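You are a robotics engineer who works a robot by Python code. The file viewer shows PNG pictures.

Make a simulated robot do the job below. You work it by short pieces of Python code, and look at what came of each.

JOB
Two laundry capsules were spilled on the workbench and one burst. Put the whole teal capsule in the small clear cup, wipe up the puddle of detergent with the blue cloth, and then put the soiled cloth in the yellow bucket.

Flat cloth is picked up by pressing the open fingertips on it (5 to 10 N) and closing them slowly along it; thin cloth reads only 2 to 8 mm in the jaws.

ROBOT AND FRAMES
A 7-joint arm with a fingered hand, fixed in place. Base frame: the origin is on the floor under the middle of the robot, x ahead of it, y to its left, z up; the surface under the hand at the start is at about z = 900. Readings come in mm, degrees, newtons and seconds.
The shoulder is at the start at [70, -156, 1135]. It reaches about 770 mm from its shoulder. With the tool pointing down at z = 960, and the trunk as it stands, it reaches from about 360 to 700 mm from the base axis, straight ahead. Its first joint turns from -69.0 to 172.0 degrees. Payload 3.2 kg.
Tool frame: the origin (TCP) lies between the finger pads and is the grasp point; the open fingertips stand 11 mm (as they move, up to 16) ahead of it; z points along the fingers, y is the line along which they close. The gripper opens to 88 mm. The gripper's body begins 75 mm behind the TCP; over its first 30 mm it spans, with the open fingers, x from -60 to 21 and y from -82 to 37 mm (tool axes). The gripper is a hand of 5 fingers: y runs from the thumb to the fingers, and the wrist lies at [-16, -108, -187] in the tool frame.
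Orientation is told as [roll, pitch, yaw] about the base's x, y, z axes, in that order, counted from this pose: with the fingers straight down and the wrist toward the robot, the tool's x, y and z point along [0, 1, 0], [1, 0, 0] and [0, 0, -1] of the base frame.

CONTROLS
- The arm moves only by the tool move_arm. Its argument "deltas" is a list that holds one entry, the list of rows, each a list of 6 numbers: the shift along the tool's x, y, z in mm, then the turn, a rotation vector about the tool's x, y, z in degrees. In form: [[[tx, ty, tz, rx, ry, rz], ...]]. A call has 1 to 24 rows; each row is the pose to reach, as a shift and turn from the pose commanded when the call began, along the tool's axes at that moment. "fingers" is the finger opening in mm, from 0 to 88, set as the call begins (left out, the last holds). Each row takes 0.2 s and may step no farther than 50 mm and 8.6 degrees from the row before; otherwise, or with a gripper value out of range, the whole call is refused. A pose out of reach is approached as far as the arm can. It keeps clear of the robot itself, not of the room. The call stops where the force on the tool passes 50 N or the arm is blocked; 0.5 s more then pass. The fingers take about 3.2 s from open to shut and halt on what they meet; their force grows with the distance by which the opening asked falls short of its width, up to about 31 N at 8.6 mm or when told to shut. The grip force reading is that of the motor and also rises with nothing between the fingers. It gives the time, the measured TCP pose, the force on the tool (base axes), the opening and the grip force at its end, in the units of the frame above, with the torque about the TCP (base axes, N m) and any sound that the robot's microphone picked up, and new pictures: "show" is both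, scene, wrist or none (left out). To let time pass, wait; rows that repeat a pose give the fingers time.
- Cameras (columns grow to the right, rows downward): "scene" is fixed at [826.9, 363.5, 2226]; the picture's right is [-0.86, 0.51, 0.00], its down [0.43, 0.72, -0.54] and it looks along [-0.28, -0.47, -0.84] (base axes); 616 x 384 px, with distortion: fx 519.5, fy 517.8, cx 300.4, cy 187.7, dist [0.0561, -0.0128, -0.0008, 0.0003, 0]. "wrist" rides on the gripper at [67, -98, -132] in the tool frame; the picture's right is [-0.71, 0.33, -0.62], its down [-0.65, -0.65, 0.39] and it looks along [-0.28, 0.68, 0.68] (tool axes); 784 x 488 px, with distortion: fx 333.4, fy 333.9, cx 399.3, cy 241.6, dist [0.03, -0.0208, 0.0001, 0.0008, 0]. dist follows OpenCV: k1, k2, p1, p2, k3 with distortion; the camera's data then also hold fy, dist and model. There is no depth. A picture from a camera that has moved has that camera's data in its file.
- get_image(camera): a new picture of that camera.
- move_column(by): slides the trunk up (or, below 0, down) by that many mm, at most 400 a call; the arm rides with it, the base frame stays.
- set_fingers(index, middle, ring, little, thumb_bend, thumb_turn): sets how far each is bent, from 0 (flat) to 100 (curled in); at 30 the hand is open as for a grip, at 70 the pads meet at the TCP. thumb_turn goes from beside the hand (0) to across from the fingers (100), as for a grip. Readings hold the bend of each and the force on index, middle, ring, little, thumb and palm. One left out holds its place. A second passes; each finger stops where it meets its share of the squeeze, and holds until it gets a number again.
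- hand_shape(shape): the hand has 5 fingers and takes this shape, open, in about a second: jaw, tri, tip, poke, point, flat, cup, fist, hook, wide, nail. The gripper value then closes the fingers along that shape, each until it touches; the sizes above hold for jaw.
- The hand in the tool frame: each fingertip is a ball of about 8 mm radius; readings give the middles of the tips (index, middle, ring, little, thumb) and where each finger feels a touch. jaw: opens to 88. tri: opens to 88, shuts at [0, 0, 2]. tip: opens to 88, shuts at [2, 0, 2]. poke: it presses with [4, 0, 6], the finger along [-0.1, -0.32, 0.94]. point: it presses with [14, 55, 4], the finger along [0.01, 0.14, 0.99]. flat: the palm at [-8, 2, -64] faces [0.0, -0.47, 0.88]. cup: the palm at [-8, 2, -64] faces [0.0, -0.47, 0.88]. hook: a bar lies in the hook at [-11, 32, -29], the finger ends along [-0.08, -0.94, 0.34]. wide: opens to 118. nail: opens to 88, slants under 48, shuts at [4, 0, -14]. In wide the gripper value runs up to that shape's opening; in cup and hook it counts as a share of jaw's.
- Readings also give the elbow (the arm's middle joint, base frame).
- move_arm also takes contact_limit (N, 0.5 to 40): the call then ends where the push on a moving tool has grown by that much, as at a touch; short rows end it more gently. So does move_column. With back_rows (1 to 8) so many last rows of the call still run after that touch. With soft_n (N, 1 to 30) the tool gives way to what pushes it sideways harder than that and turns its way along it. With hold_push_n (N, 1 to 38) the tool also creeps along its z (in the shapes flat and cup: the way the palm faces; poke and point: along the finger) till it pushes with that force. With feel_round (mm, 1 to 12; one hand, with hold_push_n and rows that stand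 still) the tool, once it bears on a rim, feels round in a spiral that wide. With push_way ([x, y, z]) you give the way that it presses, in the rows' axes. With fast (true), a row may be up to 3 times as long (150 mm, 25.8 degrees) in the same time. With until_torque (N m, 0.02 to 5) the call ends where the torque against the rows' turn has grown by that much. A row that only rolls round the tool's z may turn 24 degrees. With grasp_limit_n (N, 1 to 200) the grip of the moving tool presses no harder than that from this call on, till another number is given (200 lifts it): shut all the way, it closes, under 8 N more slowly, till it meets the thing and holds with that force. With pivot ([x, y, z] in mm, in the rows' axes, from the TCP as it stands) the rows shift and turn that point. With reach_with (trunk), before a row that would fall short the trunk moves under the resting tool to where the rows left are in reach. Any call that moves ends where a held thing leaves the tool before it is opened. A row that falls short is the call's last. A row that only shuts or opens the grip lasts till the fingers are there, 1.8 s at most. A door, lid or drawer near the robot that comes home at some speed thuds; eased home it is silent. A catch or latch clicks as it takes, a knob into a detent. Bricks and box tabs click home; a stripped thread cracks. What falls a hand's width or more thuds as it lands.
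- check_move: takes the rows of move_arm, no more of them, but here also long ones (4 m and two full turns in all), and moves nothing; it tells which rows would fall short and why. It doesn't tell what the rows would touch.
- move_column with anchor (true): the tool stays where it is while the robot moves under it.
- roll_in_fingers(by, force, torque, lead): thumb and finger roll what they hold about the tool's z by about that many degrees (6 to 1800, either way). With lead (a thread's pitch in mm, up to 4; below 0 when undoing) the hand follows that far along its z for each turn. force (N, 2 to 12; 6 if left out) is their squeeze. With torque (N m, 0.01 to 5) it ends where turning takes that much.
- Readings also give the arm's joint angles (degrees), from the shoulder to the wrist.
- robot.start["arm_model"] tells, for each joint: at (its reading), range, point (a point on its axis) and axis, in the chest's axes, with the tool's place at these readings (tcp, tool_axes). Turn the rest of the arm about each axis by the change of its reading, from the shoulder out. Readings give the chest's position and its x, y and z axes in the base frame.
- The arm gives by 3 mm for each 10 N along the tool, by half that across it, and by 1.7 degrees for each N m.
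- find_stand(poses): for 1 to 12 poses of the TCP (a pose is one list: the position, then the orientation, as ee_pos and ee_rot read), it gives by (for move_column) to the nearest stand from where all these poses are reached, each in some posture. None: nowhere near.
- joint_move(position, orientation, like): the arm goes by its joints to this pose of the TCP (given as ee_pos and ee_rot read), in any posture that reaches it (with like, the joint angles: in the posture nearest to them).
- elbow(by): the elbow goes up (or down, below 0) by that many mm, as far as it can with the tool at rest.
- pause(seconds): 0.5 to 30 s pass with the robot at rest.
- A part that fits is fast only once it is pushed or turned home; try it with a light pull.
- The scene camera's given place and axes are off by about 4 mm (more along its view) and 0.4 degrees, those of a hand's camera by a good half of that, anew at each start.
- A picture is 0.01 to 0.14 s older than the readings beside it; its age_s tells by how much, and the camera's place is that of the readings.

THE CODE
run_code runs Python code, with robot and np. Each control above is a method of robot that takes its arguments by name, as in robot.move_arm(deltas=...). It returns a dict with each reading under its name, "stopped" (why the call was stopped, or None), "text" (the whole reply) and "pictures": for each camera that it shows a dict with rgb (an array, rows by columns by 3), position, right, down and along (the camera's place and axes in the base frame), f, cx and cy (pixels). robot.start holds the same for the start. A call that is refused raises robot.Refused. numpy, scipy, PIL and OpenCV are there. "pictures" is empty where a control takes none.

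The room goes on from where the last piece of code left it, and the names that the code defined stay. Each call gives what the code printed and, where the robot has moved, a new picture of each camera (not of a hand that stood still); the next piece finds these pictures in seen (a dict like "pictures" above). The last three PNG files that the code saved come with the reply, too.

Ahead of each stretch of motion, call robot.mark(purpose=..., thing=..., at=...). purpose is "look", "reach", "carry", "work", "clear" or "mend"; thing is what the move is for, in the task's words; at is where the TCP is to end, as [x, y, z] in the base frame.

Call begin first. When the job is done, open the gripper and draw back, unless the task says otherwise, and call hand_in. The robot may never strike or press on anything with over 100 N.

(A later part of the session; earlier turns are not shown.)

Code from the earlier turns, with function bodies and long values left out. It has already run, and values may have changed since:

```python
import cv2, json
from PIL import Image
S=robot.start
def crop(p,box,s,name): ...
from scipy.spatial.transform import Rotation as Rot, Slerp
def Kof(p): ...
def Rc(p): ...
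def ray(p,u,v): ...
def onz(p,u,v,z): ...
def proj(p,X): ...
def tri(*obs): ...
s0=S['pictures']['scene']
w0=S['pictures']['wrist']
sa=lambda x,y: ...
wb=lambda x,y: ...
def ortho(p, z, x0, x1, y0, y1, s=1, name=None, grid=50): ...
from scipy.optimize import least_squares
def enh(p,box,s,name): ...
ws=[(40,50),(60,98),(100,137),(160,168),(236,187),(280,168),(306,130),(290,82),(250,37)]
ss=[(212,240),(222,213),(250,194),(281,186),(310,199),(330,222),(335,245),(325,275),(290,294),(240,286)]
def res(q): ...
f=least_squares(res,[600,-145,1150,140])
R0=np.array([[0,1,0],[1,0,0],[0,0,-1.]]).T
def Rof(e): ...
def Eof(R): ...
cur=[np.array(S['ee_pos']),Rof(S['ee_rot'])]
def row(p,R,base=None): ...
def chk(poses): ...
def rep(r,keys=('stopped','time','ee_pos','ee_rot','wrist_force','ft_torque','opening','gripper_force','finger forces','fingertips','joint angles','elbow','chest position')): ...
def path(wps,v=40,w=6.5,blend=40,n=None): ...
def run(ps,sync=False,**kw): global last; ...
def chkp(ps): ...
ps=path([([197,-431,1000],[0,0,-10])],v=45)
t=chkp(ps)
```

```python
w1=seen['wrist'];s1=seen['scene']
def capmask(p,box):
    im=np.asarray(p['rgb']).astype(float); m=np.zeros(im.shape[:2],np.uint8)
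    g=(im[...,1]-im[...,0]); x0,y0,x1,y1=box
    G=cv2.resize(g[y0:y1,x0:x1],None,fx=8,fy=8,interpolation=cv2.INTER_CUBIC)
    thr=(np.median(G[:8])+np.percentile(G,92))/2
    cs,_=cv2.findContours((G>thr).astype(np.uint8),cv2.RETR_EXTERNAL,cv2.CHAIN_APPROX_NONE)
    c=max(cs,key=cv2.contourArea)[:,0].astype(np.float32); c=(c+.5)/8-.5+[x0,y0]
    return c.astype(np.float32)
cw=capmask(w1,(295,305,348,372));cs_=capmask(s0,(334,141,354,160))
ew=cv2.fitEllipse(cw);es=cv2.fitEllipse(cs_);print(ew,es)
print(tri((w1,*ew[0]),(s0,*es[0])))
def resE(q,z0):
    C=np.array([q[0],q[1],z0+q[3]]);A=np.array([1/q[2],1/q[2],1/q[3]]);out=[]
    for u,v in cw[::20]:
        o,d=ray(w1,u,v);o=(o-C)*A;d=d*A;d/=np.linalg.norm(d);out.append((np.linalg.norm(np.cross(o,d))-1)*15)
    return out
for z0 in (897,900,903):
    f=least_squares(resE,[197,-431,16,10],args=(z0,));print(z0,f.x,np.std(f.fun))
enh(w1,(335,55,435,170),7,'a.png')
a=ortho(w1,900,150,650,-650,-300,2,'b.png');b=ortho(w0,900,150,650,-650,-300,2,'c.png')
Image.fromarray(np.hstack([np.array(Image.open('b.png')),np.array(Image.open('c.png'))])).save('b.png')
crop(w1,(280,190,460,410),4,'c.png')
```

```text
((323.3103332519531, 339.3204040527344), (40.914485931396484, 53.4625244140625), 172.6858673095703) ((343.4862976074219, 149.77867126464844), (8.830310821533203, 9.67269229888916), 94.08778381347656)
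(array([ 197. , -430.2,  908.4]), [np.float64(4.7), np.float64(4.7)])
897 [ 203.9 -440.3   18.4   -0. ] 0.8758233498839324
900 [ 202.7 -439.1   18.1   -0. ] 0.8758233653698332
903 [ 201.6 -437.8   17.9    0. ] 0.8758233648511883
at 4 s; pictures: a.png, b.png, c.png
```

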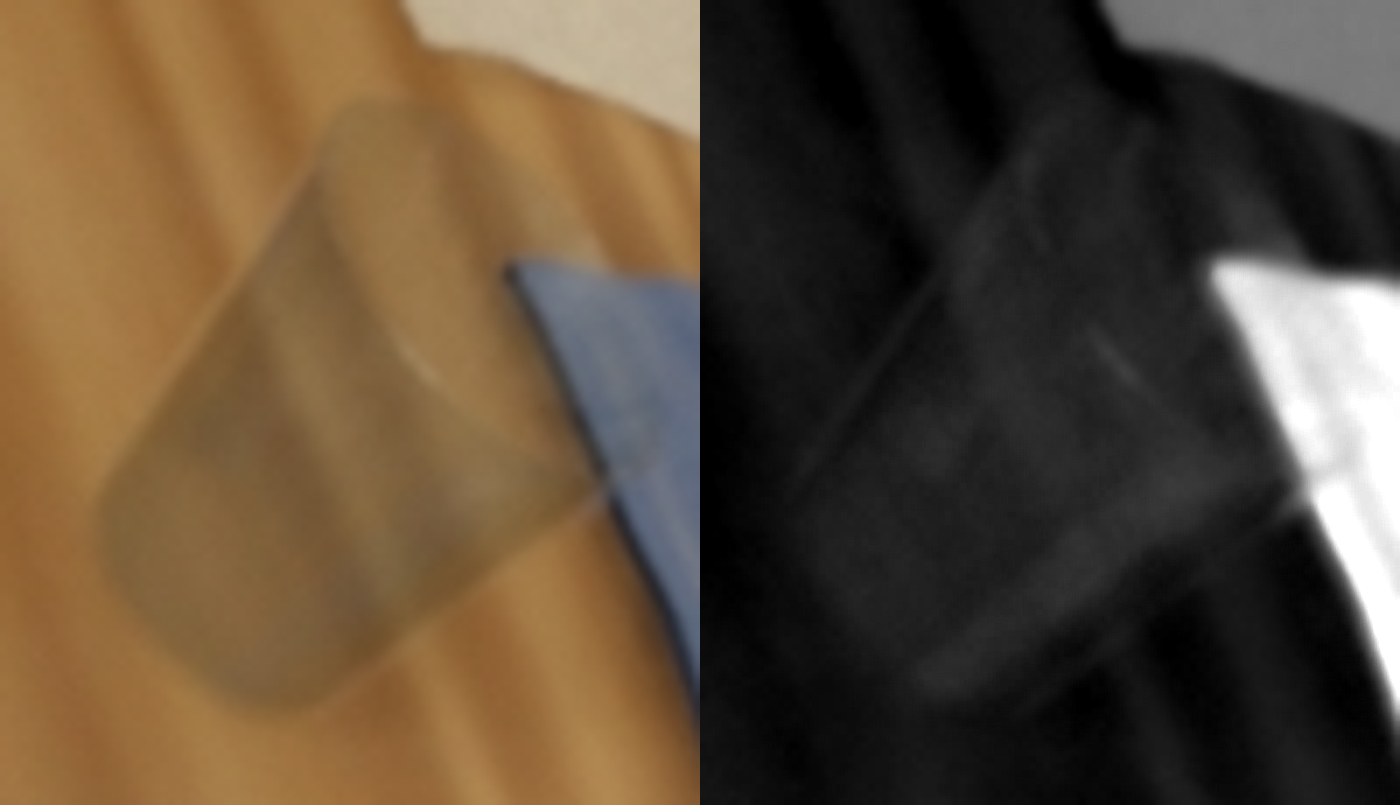

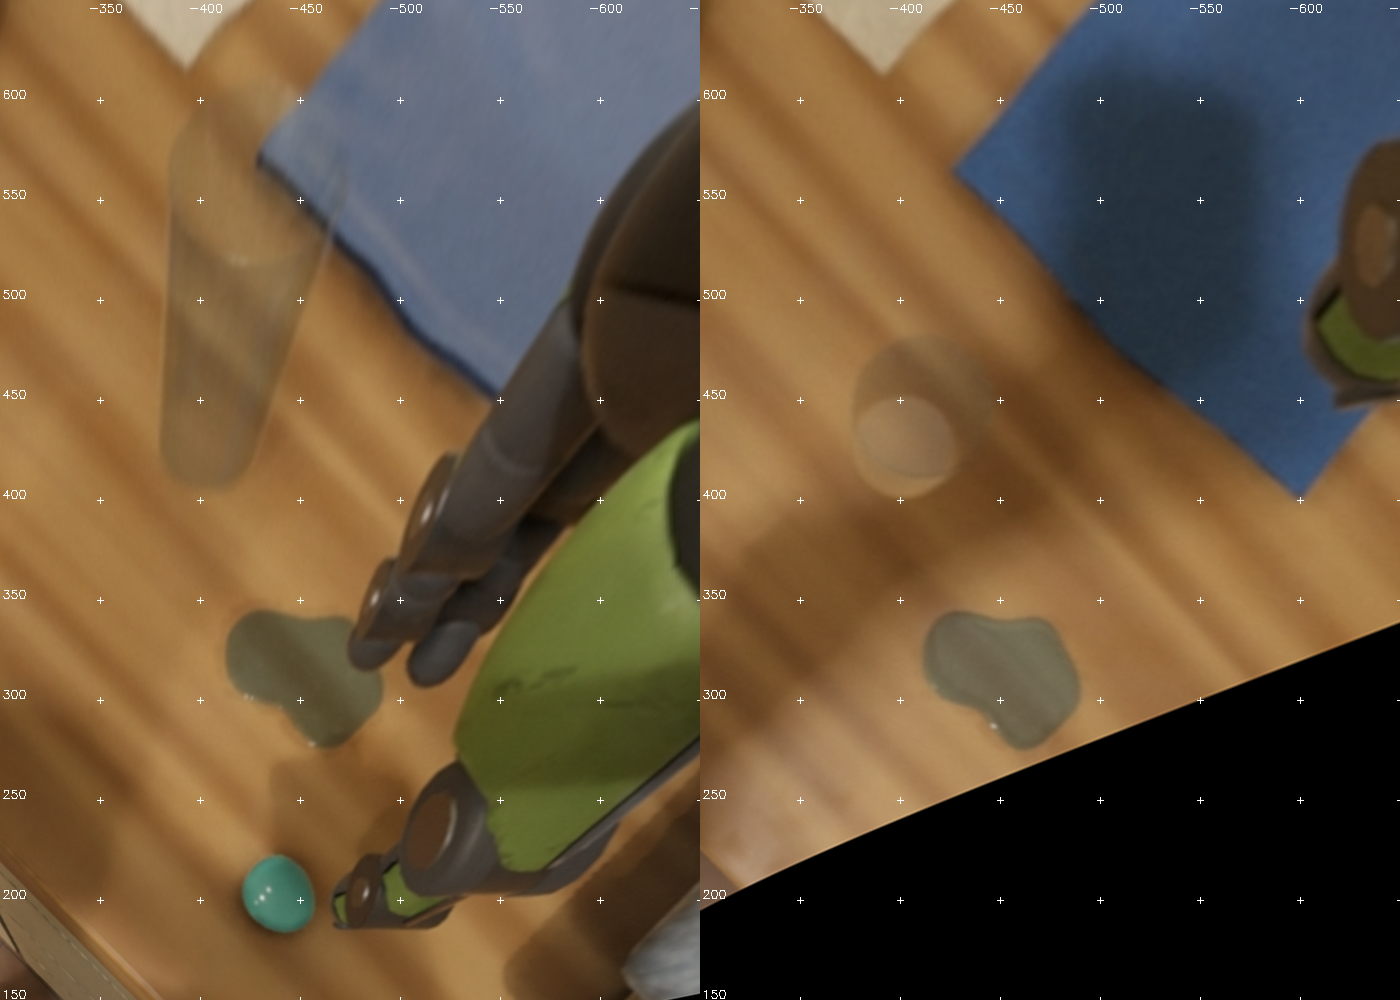

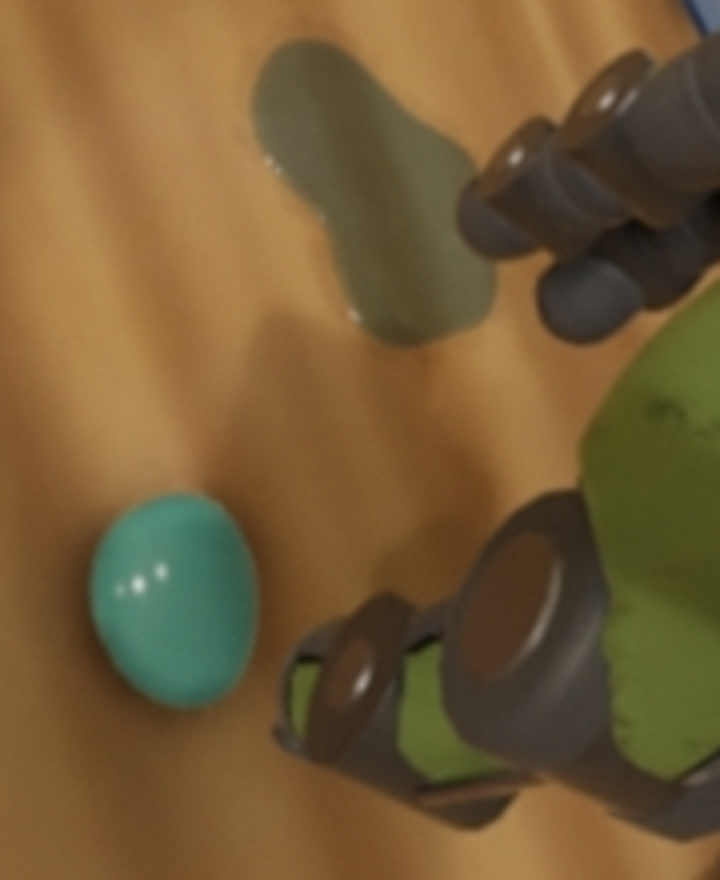

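```python
def resE(q,c):
    C=np.array([q[0],q[1],900+c]);A=np.diag([1/q[2],1/q[3],1/c])@Rot.from_euler('z',-q[4],degrees=True).as_matrix();out=[]
    for p,pts,off,wt in((w1,cw[::20],np.zeros(3),15),(s0,cs_[::8],np.array([q[5],q[6],0]),6)):
        for u,v in pts:
            o,d=ray(p,u,v);o=A@(o-C-off);d=A@d;d/=np.linalg.norm(d);out.append((np.linalg.norm(np.cross(o,d))-1)*wt)
    return out
for c in (5,7,9,11,13):
    f=least_squares(resE,[199,-435,18,15,40,0,8],args=(c,));print(c,f.x,round(np.std(f.fun),3))
def tips(r): return np.array(r['ee_pos'])+np.array(r['fingertips'])@Rof(r['ee_rot']).T
def over(p,box,s,name,curves=(),balls=()):
    im=np.asarray(Image.fromarray(np.asarray(p['rgb']).astype(np.uint8)).crop(box).resize(((box[2]-box[0])*s,(box[3]-box[1])*s),Image.BICUBIC)).copy()
    T=lambda X:((proj(p,X)-box[:2]+.5)*s-.5)
    for c in curves:
        for q in T(c): cv2.circle(im,(int(q[0]),int(q[1])),1,(255,0,0),-1)
    for b in balls:
        d=b-p['position'];d/=np.linalg.norm(d);a=np.cross(d,[1,0.3,0]);a/=np.linalg.norm(a);e=np.cross(d,a);th=np.linspace(0,6.283,30)
        for q in T(b+8*(np.outer(np.cos(th),a)+np.outer(np.sin(th),e))): cv2.circle(im,(int(q[0]),int(q[1])),1,(255,255,0),-1)
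    Image.fromarray(im).save(name)
def circ(x,y,z,r):
    th=np.linspace(0,6.283,50);return np.c_[x+r*np.cos(th),y+r*np.sin(th),np.full(50,z)]
over(w1,(280,190,460,410),4,'c.png',balls=tips(last)[[0,1,4]])
cc=[circ(427.5,-403,900,24),circ(427.5,-403,968,32)]
over(w1,(335,55,435,170),7,'a.png',cc);over(w0,(195,315,275,385),9,'b.png',cc)
```

```text
5 [ 200.8 -436.9   18.9   16.2   32.9   -5.4    9.8] 0.429
7 [ 199.9 -436.1   18.7   15.8   33.6   -3.6   10.2] 0.424
9 [ 199.1 -435.2   18.5   15.4   34.5   -1.9   10.6] 0.425
11 [ 198.3 -434.3   18.4   14.9   35.3   -0.    10.9] 0.435
13 [ 197.4 -433.4   18.2   14.2   36.1    1.8   11.3] 0.461
at 4 s; pictures: c.png, a.png, b.png
```

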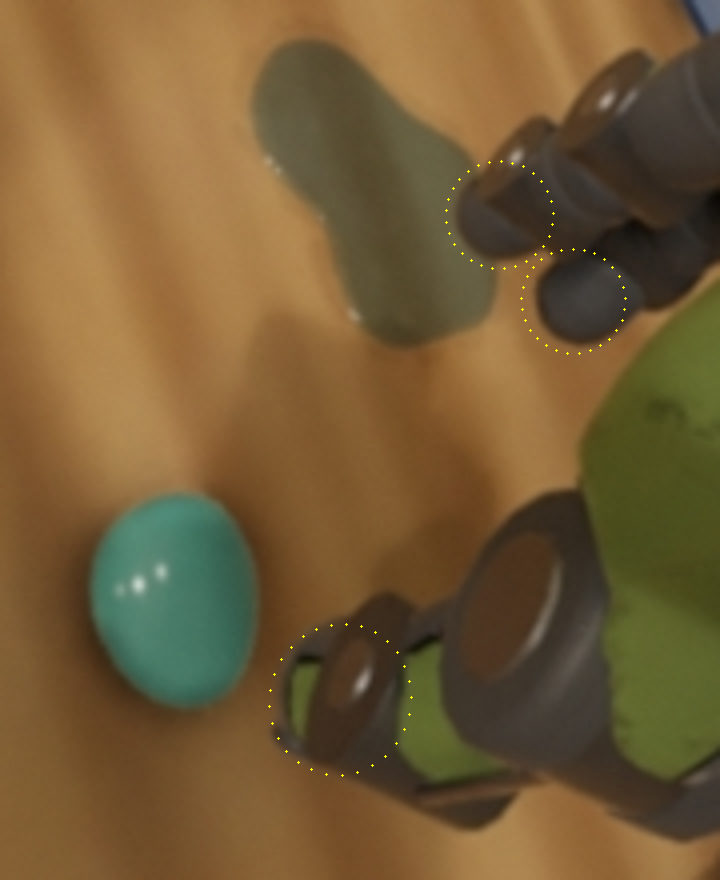

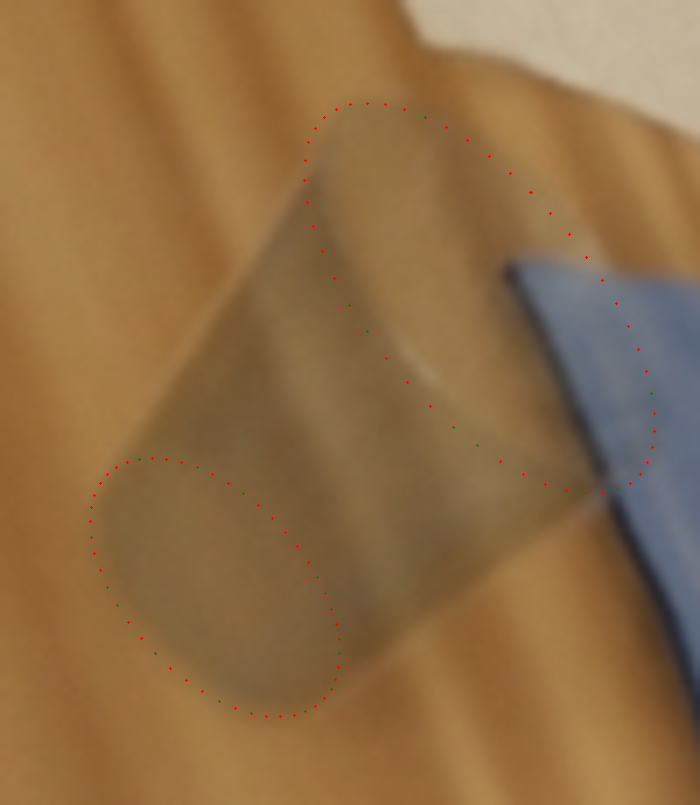

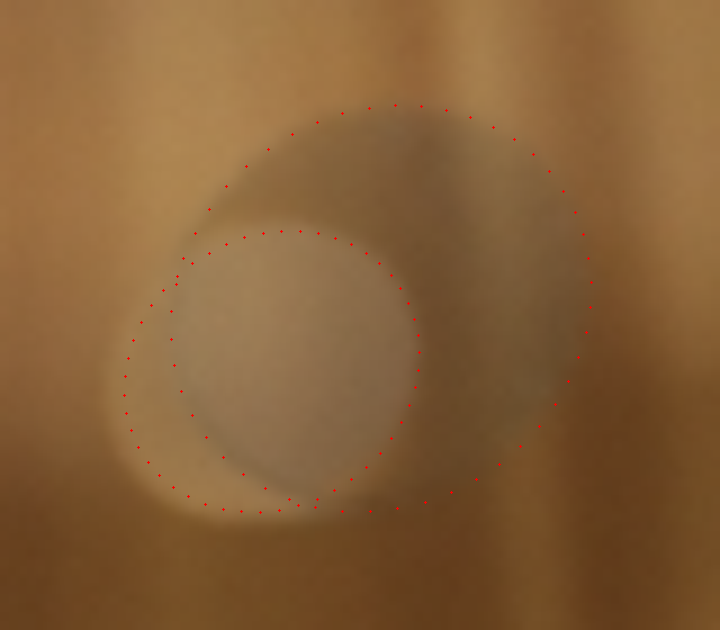

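```python
for yaw in (-38,-34,-30,-25):
    t=chk([([199,-437,940],[-4,0,yaw]),([199,-437,908],[-4,0,yaw]),([199,-437,975],[-4,0,yaw])]);print(yaw,t[:150])
    if 'would fall short' not in t: break
yaw+=2
EG=[-4,0,yaw]
r=run(path([([198.5,-437.5,935],EG)],v=25,w=6),fingers=54);rep(r)
```

```text
-38 would fall short: row 1, 2, 3 (row 1: joint 4 at its end (1 is at the shoulder); short by 15.0 mm and 7.0 degrees; the last pose is in reach with the 
-34 would fall short: row 1, 3 (row 1: joint 4 at its end (1 is at the shoulder); short by 7.0 mm and 3.0 degrees; the last pose is in reach with the trun
-30 every row is in reach
fingertips at the last pose, as now bent (base frame): [[236.0, -446.0, 973.0], [225.0, -462.0, 973.0], [183.0, -454.0, 1024.0],
time: 6.2
ee_pos: [196.9, -435.9, 935.9]
ee_rot: [-3.8, 0.1, -27.9]
wrist_force: [0.2, -0.1, -0.9]
ft_torque: [-0.05, 0.02, 0.01]
opening: 53.7
gripper_force: 0.0
shape: tri
bend: [45.0, 45.0, 96.0, 96.0, 46.0, 100.0]
finger forces: [0.0, 0.0, 0.2, 0.0, 0.0, 0.0]
fingertips: [[9.3, 34.8, 2.1], [-8.6, 35.1, 2.5], [-27.9, -3.1, -47.7], [-42.2, -7.2, -53.2], [-0.7, -35.6, 2.4]]
joint angles: [148.5, 4.1, -82.1, 142.9, -79.9, 53.3, 47.8]
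elbow: [202.2, -199.7, 1341.3]
joints allow a turn about the tool's z of: [0.0, -240.0]
trunk travel left (down, up): [-760.0, 80.0]
chest position: [0.3, -1.8, 1134.5]
chest axes: [[1.0, 0.0, 0.0001], [0.0, 1.0, 0.0015], [-0.0001, -0.0015, 1.0]]
at 6 s; pictures: scene, wrist
```

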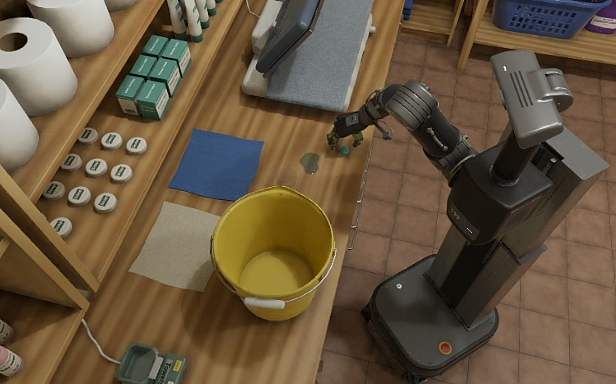

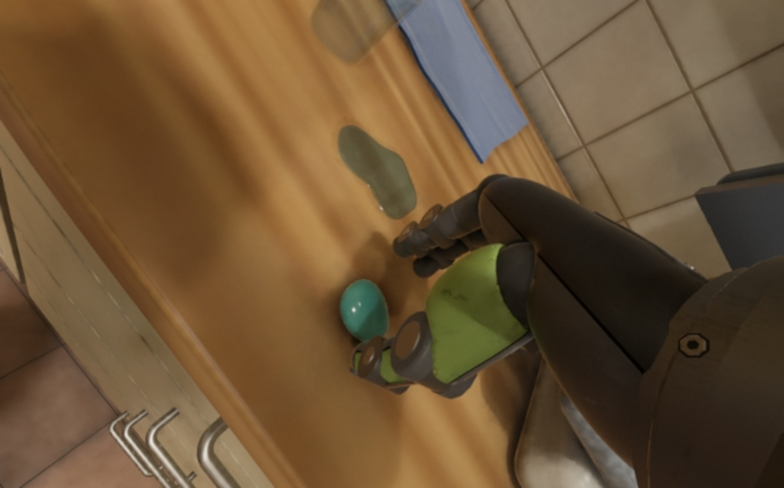

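```python
w2=seen['wrist']
cw2=capmask(w2,(332,272,394,346));e2=cv2.fitEllipse(cw2);print(e2,tri((w1,*ew[0]),(w2,*e2[0])))
c2=cw2[cw2[:,1]<334]
def resE(q):
    C=q[:3];A=np.diag(1/q[3:6])@Rot.from_euler('z',-q[6],degrees=True).as_matrix();out=[]
    for p,pts in((w1,cw[::20]),(w2,c2[::20])):
        for u,v in pts:
            o,d=ray(p,u,v);o=A@(o-C);d=A@d;d/=np.linalg.norm(d);out.append((np.linalg.norm(np.cross(o,d))-1)*15)
    return out
f=least_squares(resE,[199,-435,908,18,15,8,35]);print(f.x,np.std(f.fun))
print(tips(last))
print('cloth corner',tri((w2,483,163),wb(730,653)))
crop(w2,(300,200,460,400),5,'a.png');ortho(w2,900,150,500,-650,-350,2.5,'b.png');
```

```text
((363.6971740722656, 310.227294921875), (45.29669952392578, 60.88311004638672), 164.3900604248047) (array([ 195.6, -432.2,  915.6]), [np.float64(0.3), np.float64(0.3)])
[ 195.9 -432.5  916.2   17.7   15.7    0.    26.9] 0.6190623860320085
[[ 231.9 -444.1  933.1]
 [ 223.8 -460.1  933.9]
 [ 182.7 -456.3  985.3]
 [ 172.6 -466.7  991.8]
 [ 165.  -420.   933.6]]
cloth corner (array([ 398. , -599.5,  905.9]), [np.float64(2.4), np.float64(2.4)])
at 6 s; pictures: a.png, b.png
```

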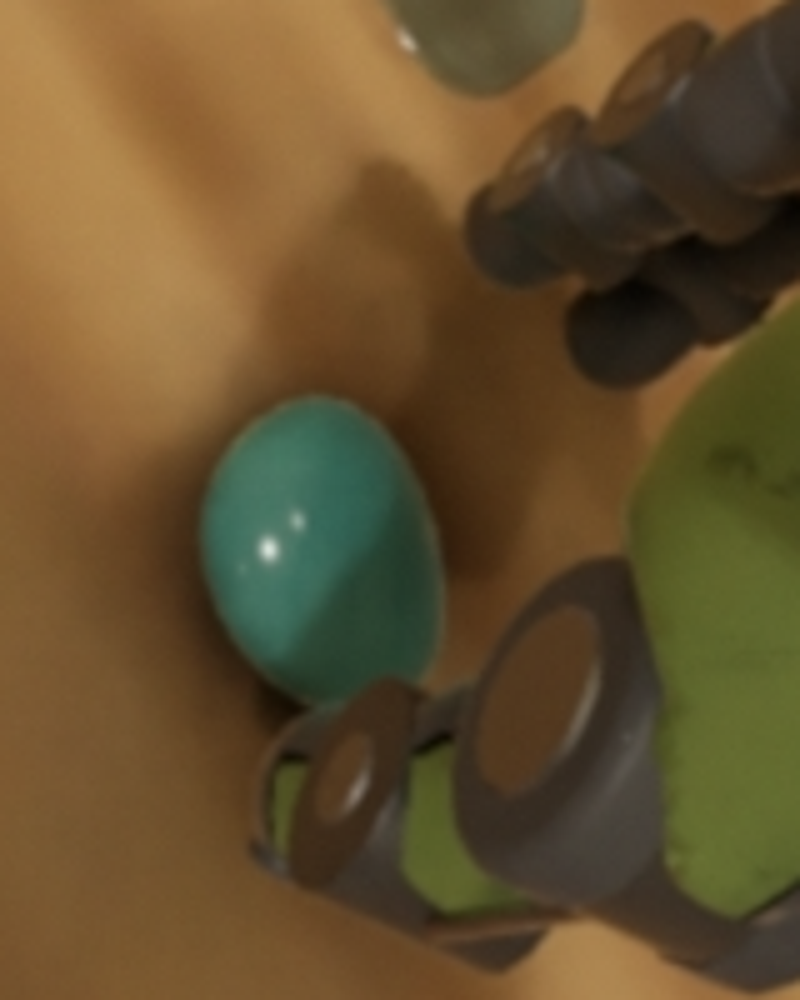

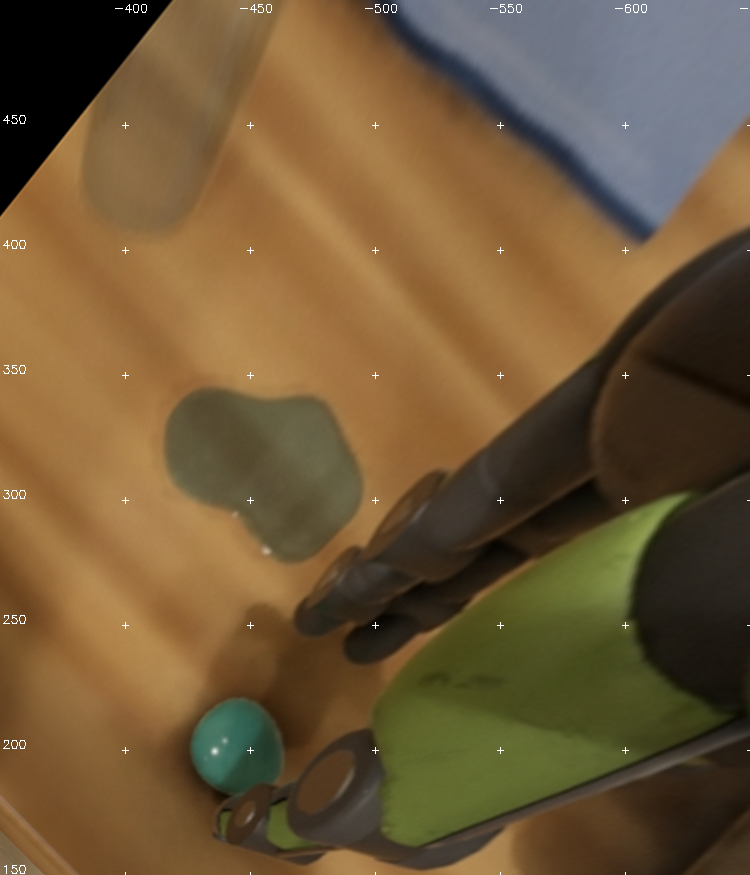

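```python
p0=cur[0].copy();R=Rof([-2.5,0,-28])
ps=[(np.array([199.2,-437.2,z]),R) for z in (930,925,920,916,913,911,909.5,908,907)]
r=run(ps,contact_limit=2.0,show='wrist');rep(r)
crop(r['pictures']['wrist'],(300,200,460,400),5,'a.png')
```

```text
time: 8.2
ee_pos: [200.2, -436.6, 911.8]
ee_rot: [-2.5, 0.2, -28.0]
wrist_force: [-0.2, 0.1, 2.3]
ft_torque: [0.08, 0.09, 0.03]
opening: 54.2
gripper_force: 0.1
shape: tri
bend: [45.0, 45.0, 96.0, 96.0, 46.0, 99.0]
finger forces: [0.1, 0.0, 0.1, 0.1, 1.7, 0.0]
fingertips: [[9.3, 34.8, 2.1], [-8.6, 35.1, 2.5], [-27.9, -3.1, -47.7], [-42.2, -7.2, -53.2], [-0.7, -35.6, 2.4]]
touch: [-, -, -, -, [3.5, -39.9, 12.2]]
joint angles: [147.9, 9.9, -79.2, 141.8, -75.1, 53.2, 43.0]
elbow: [202.1, -226.4, 1333.1]
joints allow a turn about the tool's z of: [0.0, -270.0]
trunk travel left (down, up): [-760.0, 80.0]
chest position: [0.3, -1.9, 1134.5]
chest axes: [[1.0, 0.0, 0.0001], [0.0, 1.0, 0.0016], [-0.0001, -0.0016, 1.0]]
stopped in row 8: the force on the tool changed by as much as was asked; the commanded pose now lies on the row's line, as far along as the tool got
at 8 s; pictures: scene, wrist, a.png
```

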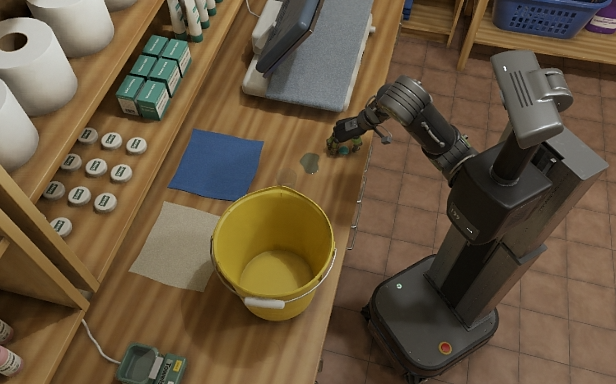

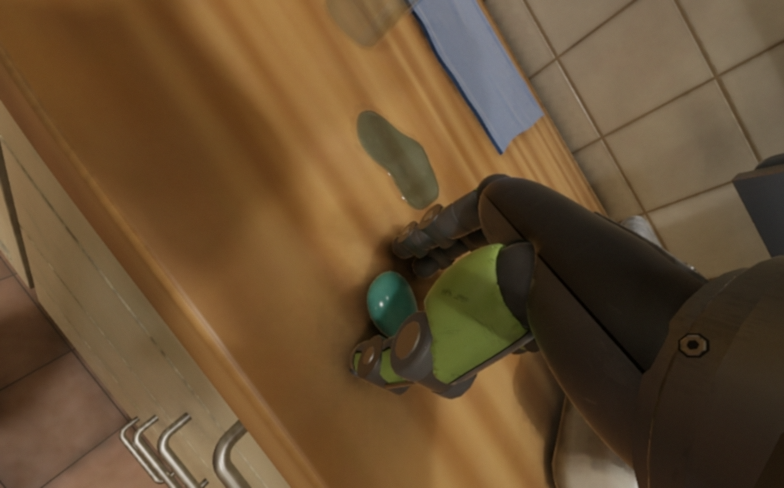

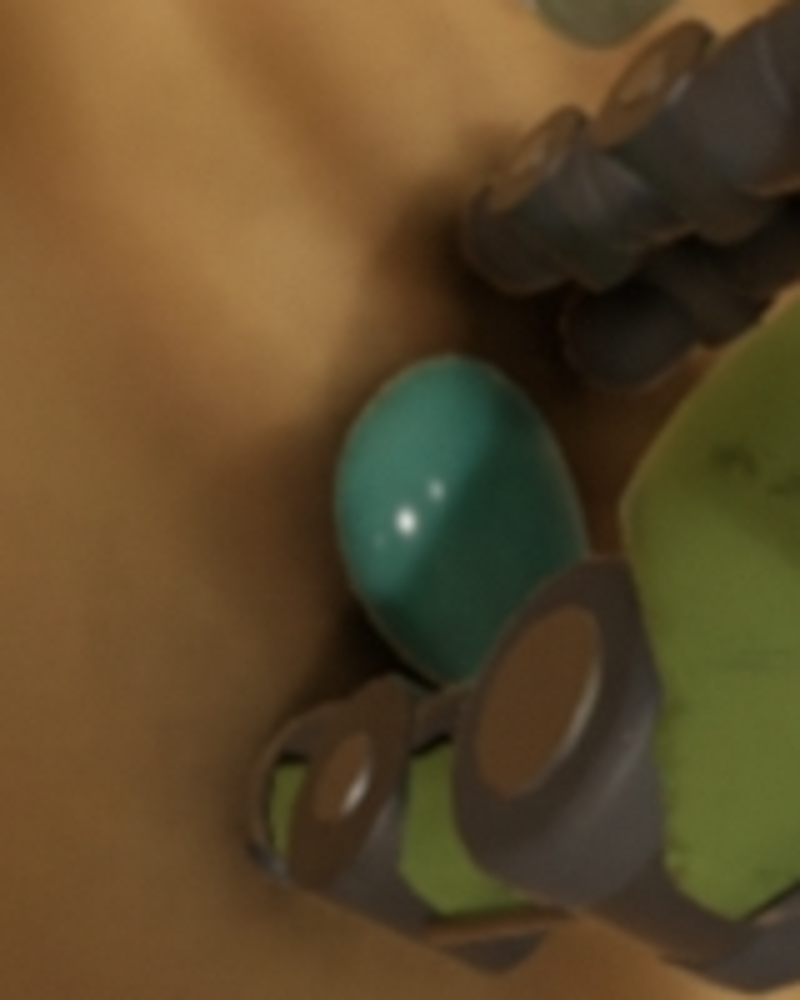

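```python
p=cur[0]+[-1.5,0.6,1.0]
r=run([(p,cur[1])]*3,fingers=0,grasp_limit_n=4,show='wrist');rep(r)
crop(r['pictures']['wrist'],(300,200,460,400),5,'a.png')
```

```text
time: 9.3
ee_pos: [197.6, -434.0, 911.4]
ee_rot: [-2.4, 0.0, -27.9]
wrist_force: [0.1, -0.9, 0.9]
mean force: [0.0, 0.06, 0.14]
ft_torque: [-0.01, 0.02, -0.03]
opening: 28.8
gripper_force: 0.1
shape: tri
bend: [60.0, 57.0, 96.0, 96.0, 55.0, 100.0]
finger forces: [1.3, 0.0, 0.1, 0.1, 1.6, 0.1]
fingertips: [[10.0, 19.4, 3.4], [-9.8, 22.0, 4.1], [-27.9, -3.1, -47.7], [-42.2, -7.2, -53.2], [1.0, -26.1, 2.8]]
touch: [[8.8, 13.2, 3.3], -, -, -, [0.3, -21.1, 6.6]]
joint angles: [148.0, 9.8, -79.7, 142.1, -75.4, 53.5, 42.7]
elbow: [204.0, -225.0, 1336.9]
joints allow a turn about the tool's z of: [0.0, -270.0]
trunk travel left (down, up): [-760.0, 80.0]
chest position: [0.3, -1.9, 1134.5]
chest axes: [[1.0, 0.0, 0.0001], [0.0, 1.0, 0.0016], [-0.0001, -0.0016, 1.0]]
at 9 s; pictures: scene, wrist, a.png
```

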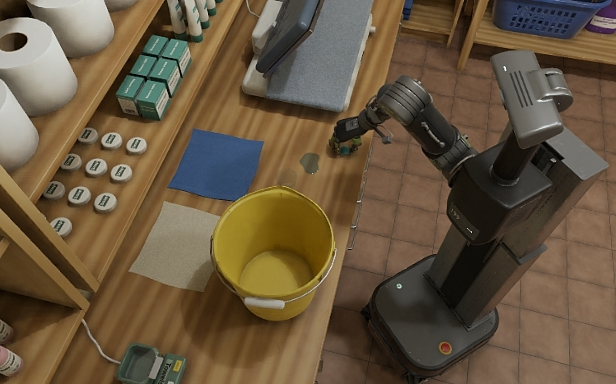

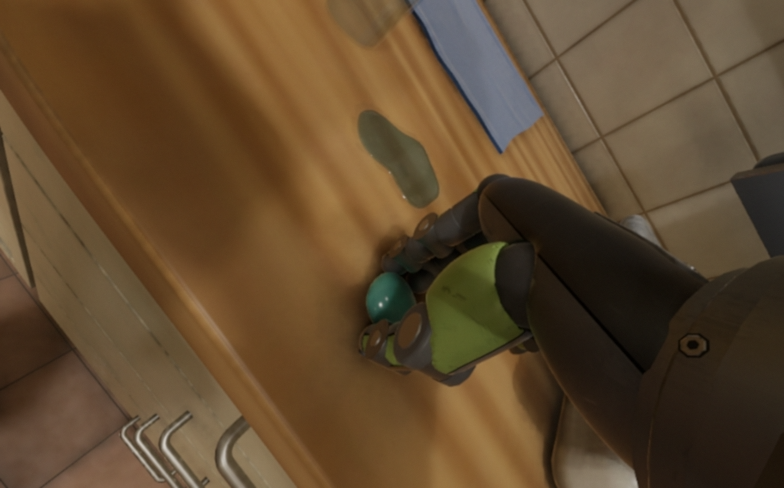

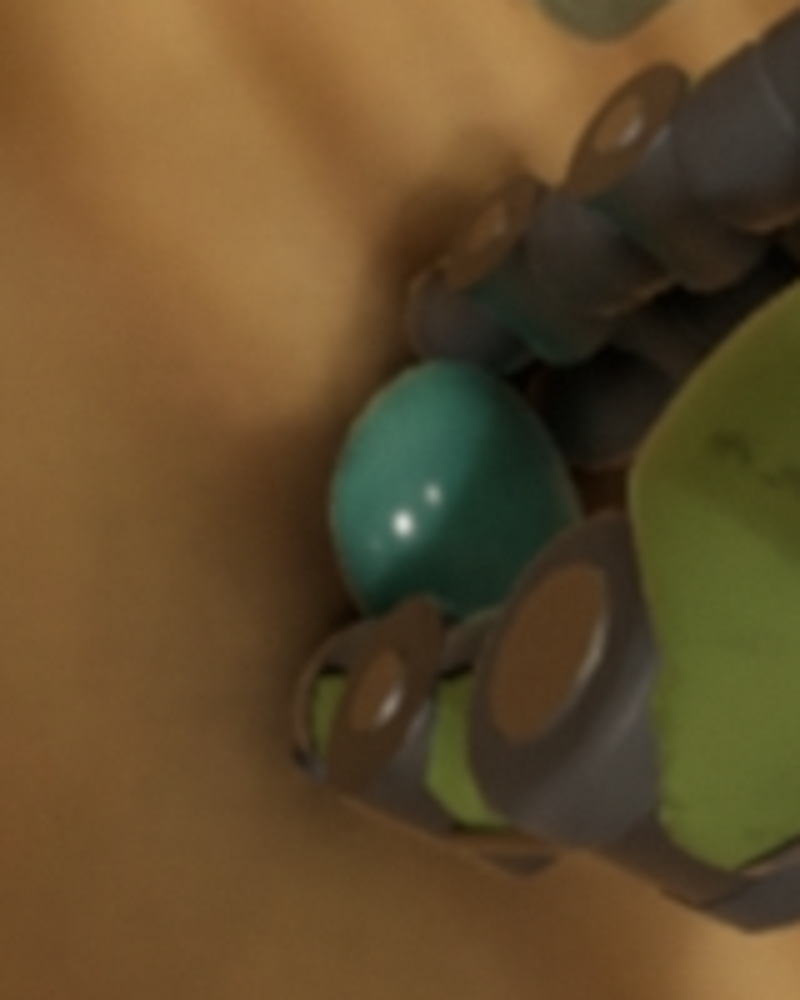

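```python
robot.mark(purpose='carry',thing='whole teal capsule',at=[428,-403,975])
p=cur[0].copy();R=cur[1]
ps=[(p,R)]*2+[(p+[0,0,3],R),(p+[0,0,9],R),(p+[1,0,18],Rof([-2,0,-27])),(p+[4,0,30],Rof([-1.5,0,-26]))]
r=run(ps,show='wrist');rep(r)
crop(r['pictures']['wrist'],(300,200,460,400),5,'a.png')
```

```text
time: 11.0
ee_pos: [201.0, -434.3, 942.7]
ee_rot: [-1.5, -0.5, -26.3]
wrist_force: [-0.9, 0.1, -1.1]
ft_torque: [0.01, 0.01, 0.01]
opening: 14.1
gripper_force: 0.1
shape: tri
bend: [66.0, 65.0, 96.0, 96.0, 61.0, 100.0]
finger forces: [0.0, 0.0, 0.1, 0.0, 0.0, 0.0]
fingertips: [[8.5, 11.2, 2.4], [-9.7, 13.3, 3.8], [-27.9, -3.1, -47.7], [-42.2, -7.2, -53.2], [0.4, -17.4, 1.9]]
joint angles: [148.9, 4.4, -83.5, 141.5, -83.8, 56.4, 50.4]
elbow: [199.1, -204.6, 1340.9]
joints allow a turn about the tool's z of: [0.0, -240.0]
trunk travel left (down, up): [-760.0, 80.0]
chest position: [0.4, -1.6, 1134.5]
chest axes: [[1.0, 0.0, 0.0], [0.0, 1.0, 0.0013], [0.0, -0.0013, 1.0]]
at 11 s; pictures: scene, wrist, a.png
```

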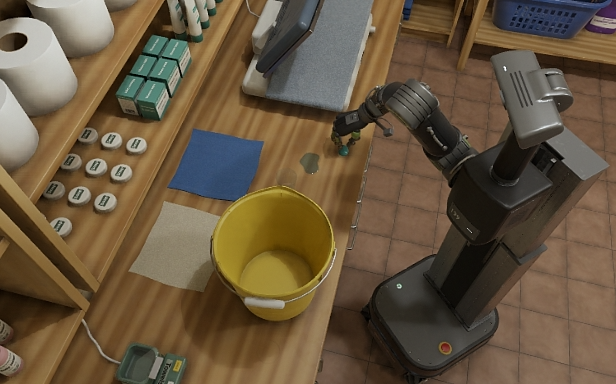

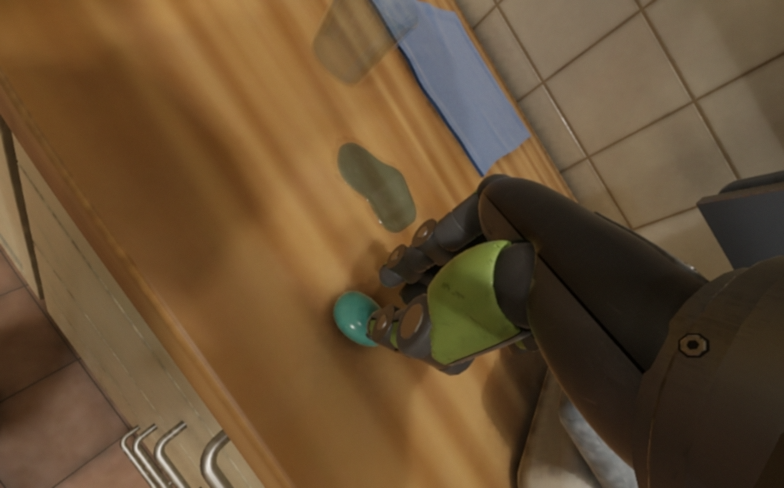

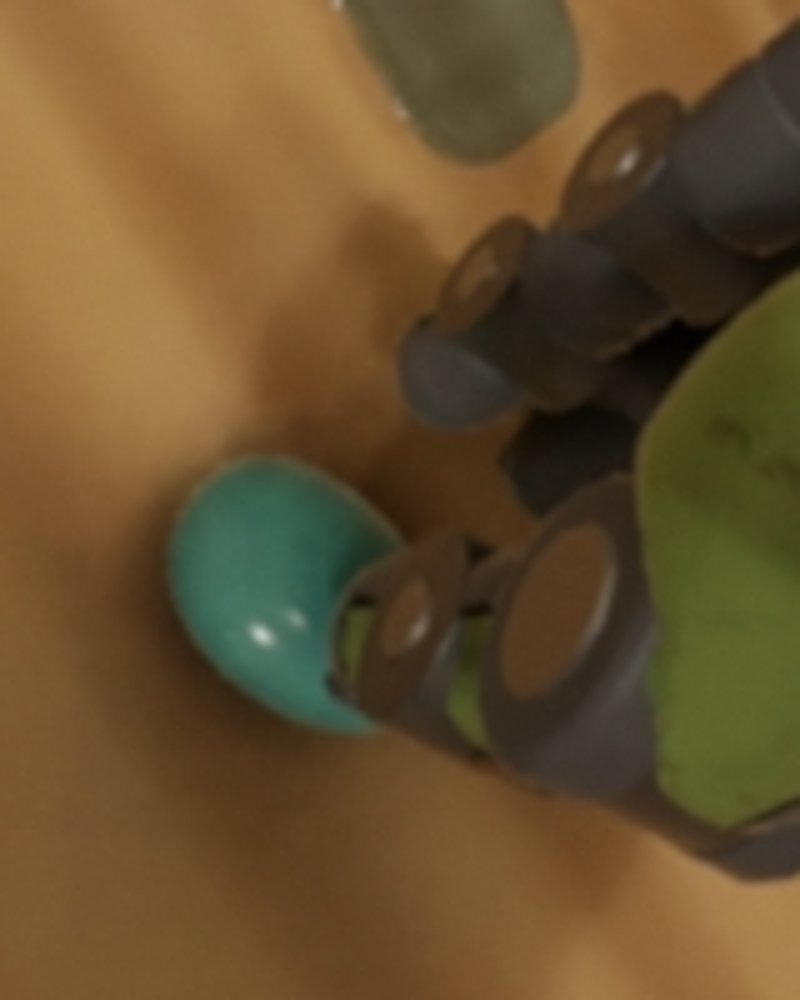

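```python
w3=seen['wrist']
g=robot.get_image(camera='wrist');print(g['text']);w4=g['pictures']['wrist']
crop(w3,(300,200,460,400),5,'a.png');crop(w4,(300,200,460,400),5,'b.png')
ortho(w4,908,160,240,-475,-395,8,'c.png',grid=10);ortho(w2,908,160,240,-475,-395,8,'d.png',grid=10)
Image.fromarray(np.hstack([np.array(Image.open('c.png')),np.array(Image.open('d.png'))])).save('c.png')
import os;os.remove('d.png')
```

```text
taken
at 11 s; pictures: a.png, b.png, c.png
```

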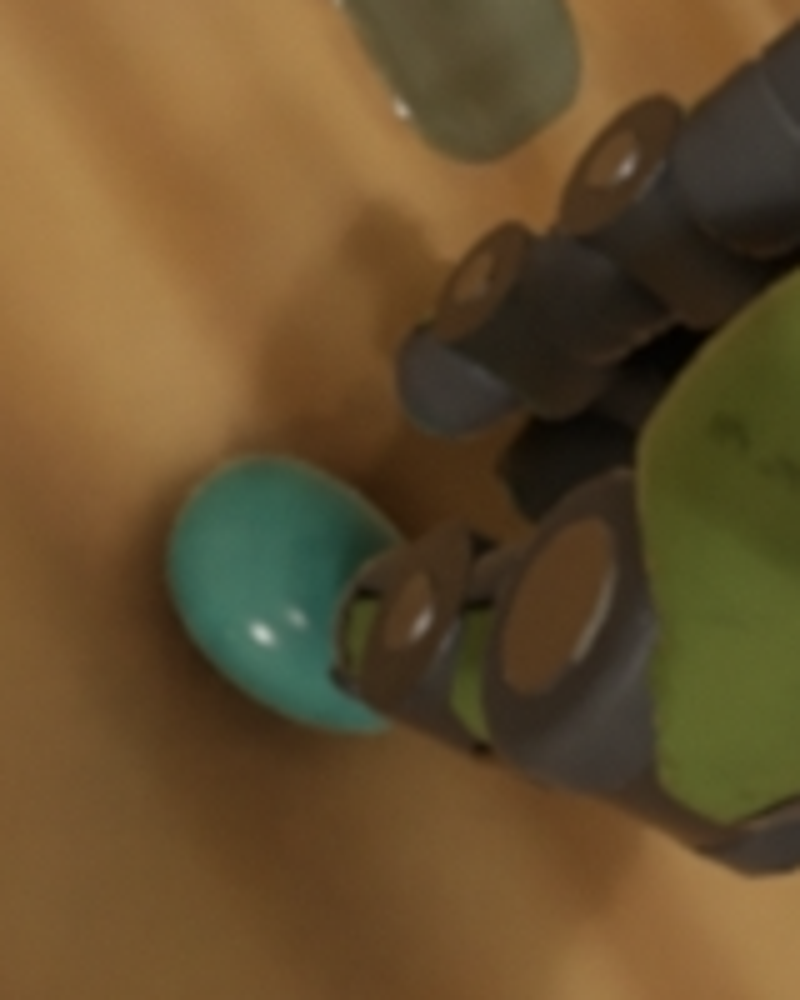

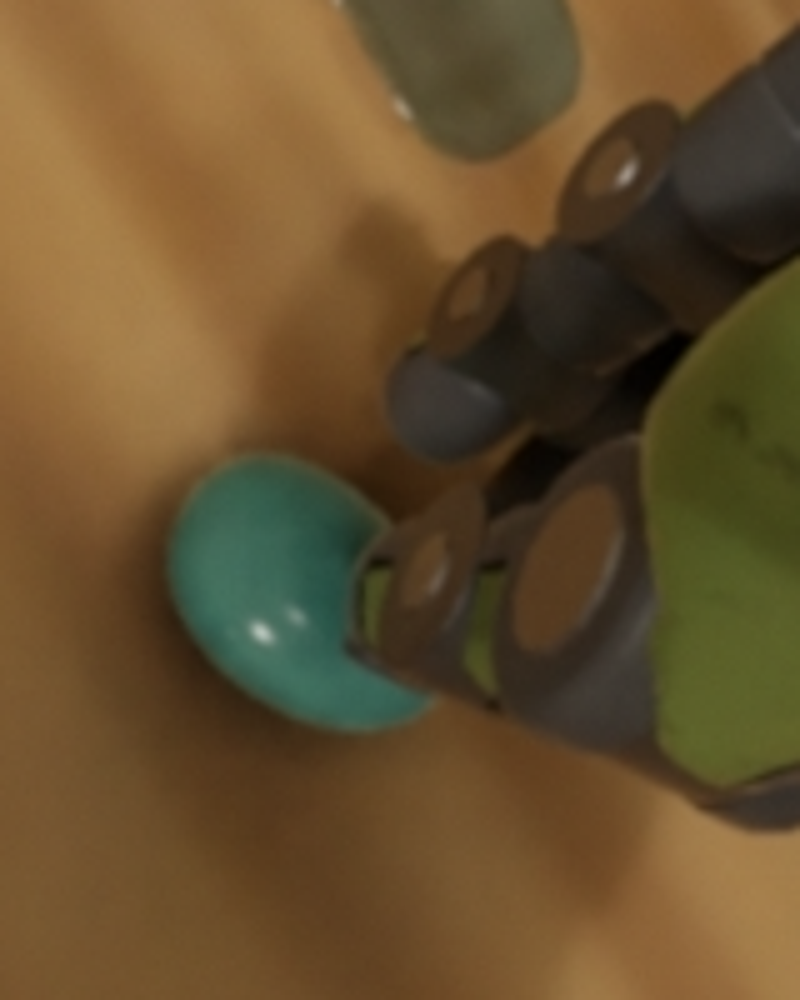

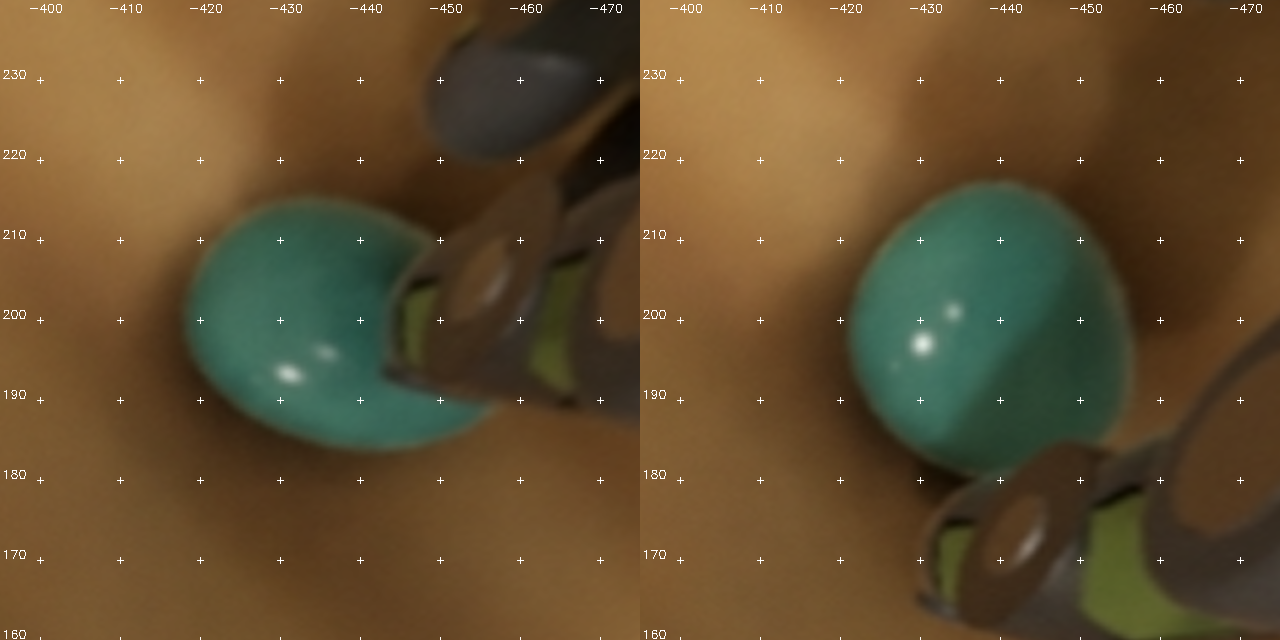

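```python
c4=capmask(w4,(326,282,394,354))
keep=~((c4[:,0]>366)&(c4[:,1]>302)&(c4[:,1]<342.5))
c4=c4[keep]
def resE(q):
    out=[]
    for p,pts,C,an in((w1,cw[::20],[q[0],q[1]],q[2]),(w2,c2[::20],[q[0]+q[9],q[1]+q[10]],q[2]),(w4,c4[::12],[q[3],q[4]],q[5])):
        C=np.array([C[0],C[1],900+q[8]]);A=np.diag(1/q[6:9])@Rot.from_euler('z',-an,degrees=True).as_matrix()
        for u,v in pts:
            o,d=ray(p,u,v);o=A@(o-C);d=A@d;d/=np.linalg.norm(d);out.append((np.linalg.norm(np.cross(o,d))-1)*15)
    return out
f=least_squares(resE,[199,-435,30,199,-437,80,18,14,10,0,0],loss='soft_l1',f_scale=.5);print(f.x,np.std(f.fun))
g=robot.get_image(camera='scene');s4=g['pictures']['scene']
a=ortho(s4,908,160,240,-465,-385,8);b=ortho(s0,908,160,240,-465,-385,8)
Image.fromarray(np.hstack([a,b])).save('c.png')
```

```text
[ 199.4 -435.5   26.5  198.9 -437.6   72.    19.1   14.8    8.6   -2.
   -2.2] 0.5957761844406376
at 11 s; pictures: c.png
```

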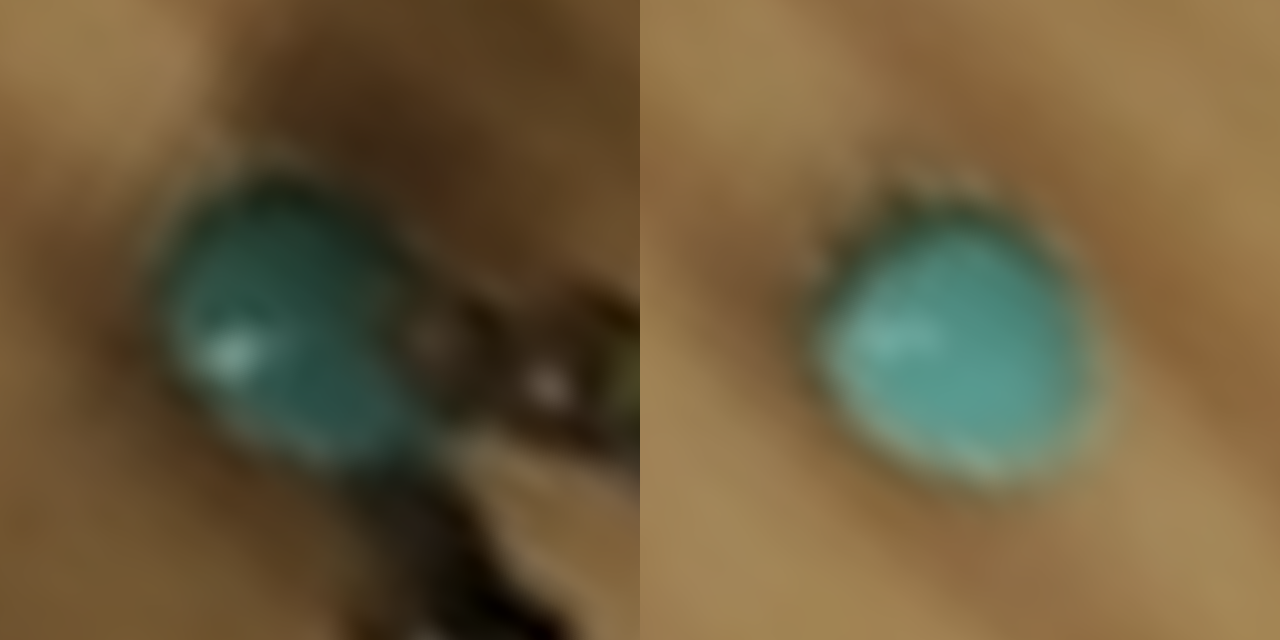

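```python
robot.mark(purpose='mend',thing='whole teal capsule',at=[198,-436,911])
p=cur[0].copy()
ps=[(p+[-0.5,0,-1],Rof([-1.5,0,-25])),(p+[-1,-0.3,-2],Rof([-1.5,0,-24])),(p+[-1.5,-0.6,-3],Rof([-1.5,0,-23])),(p+[-2,-1,-4],Rof([-1.5,0,-22])),(p+[-2.5,-1.3,-6],Rof([-1.5,0,-21])),(p+[-3,-1.6,-8],Rof([-1.5,0,-20]))]
r=run(ps,fingers=50,show='wrist');rep(r)
w5=robot.get_image(camera='wrist')['pictures']['wrist']
crop(w5,(300,200,460,400),5,'a.png');ortho(w5,908,160,240,-475,-395,8,'c.png',grid=10);
```

```text
time: 13.0
ee_pos: [197.7, -435.0, 934.6]
ee_rot: [-1.5, -0.2, -20.0]
wrist_force: [-0.5, 0.5, -0.2]
ft_torque: [-0.01, 0.0, -0.01]
opening: 46.3
gripper_force: 0.1
shape: tri
bend: [48.0, 47.0, 95.0, 96.0, 49.0, 100.0]
finger forces: [0.1, 0.0, 0.0, 0.0, 0.0, 0.0]
fingertips: [[8.5, 31.4, 3.2], [-9.3, 32.3, 3.7], [-27.9, -3.1, -47.7], [-42.2, -7.2, -53.2], [-0.2, -32.2, 3.2]]
joint angles: [148.9, 8.9, -84.3, 138.6, -86.8, 59.3, 45.3]
elbow: [196.6, -222.4, 1338.3]
joints allow a turn about the tool's z of: [10.0, -240.0]
trunk travel left (down, up): [-760.0, 80.0]
chest position: [0.4, -1.9, 1134.5]
chest axes: [[1.0, 0.0, 0.0], [0.0, 1.0, 0.0016], [0.0, -0.0016, 1.0]]
at 13 s; pictures: scene, wrist, a.png, c.png
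```

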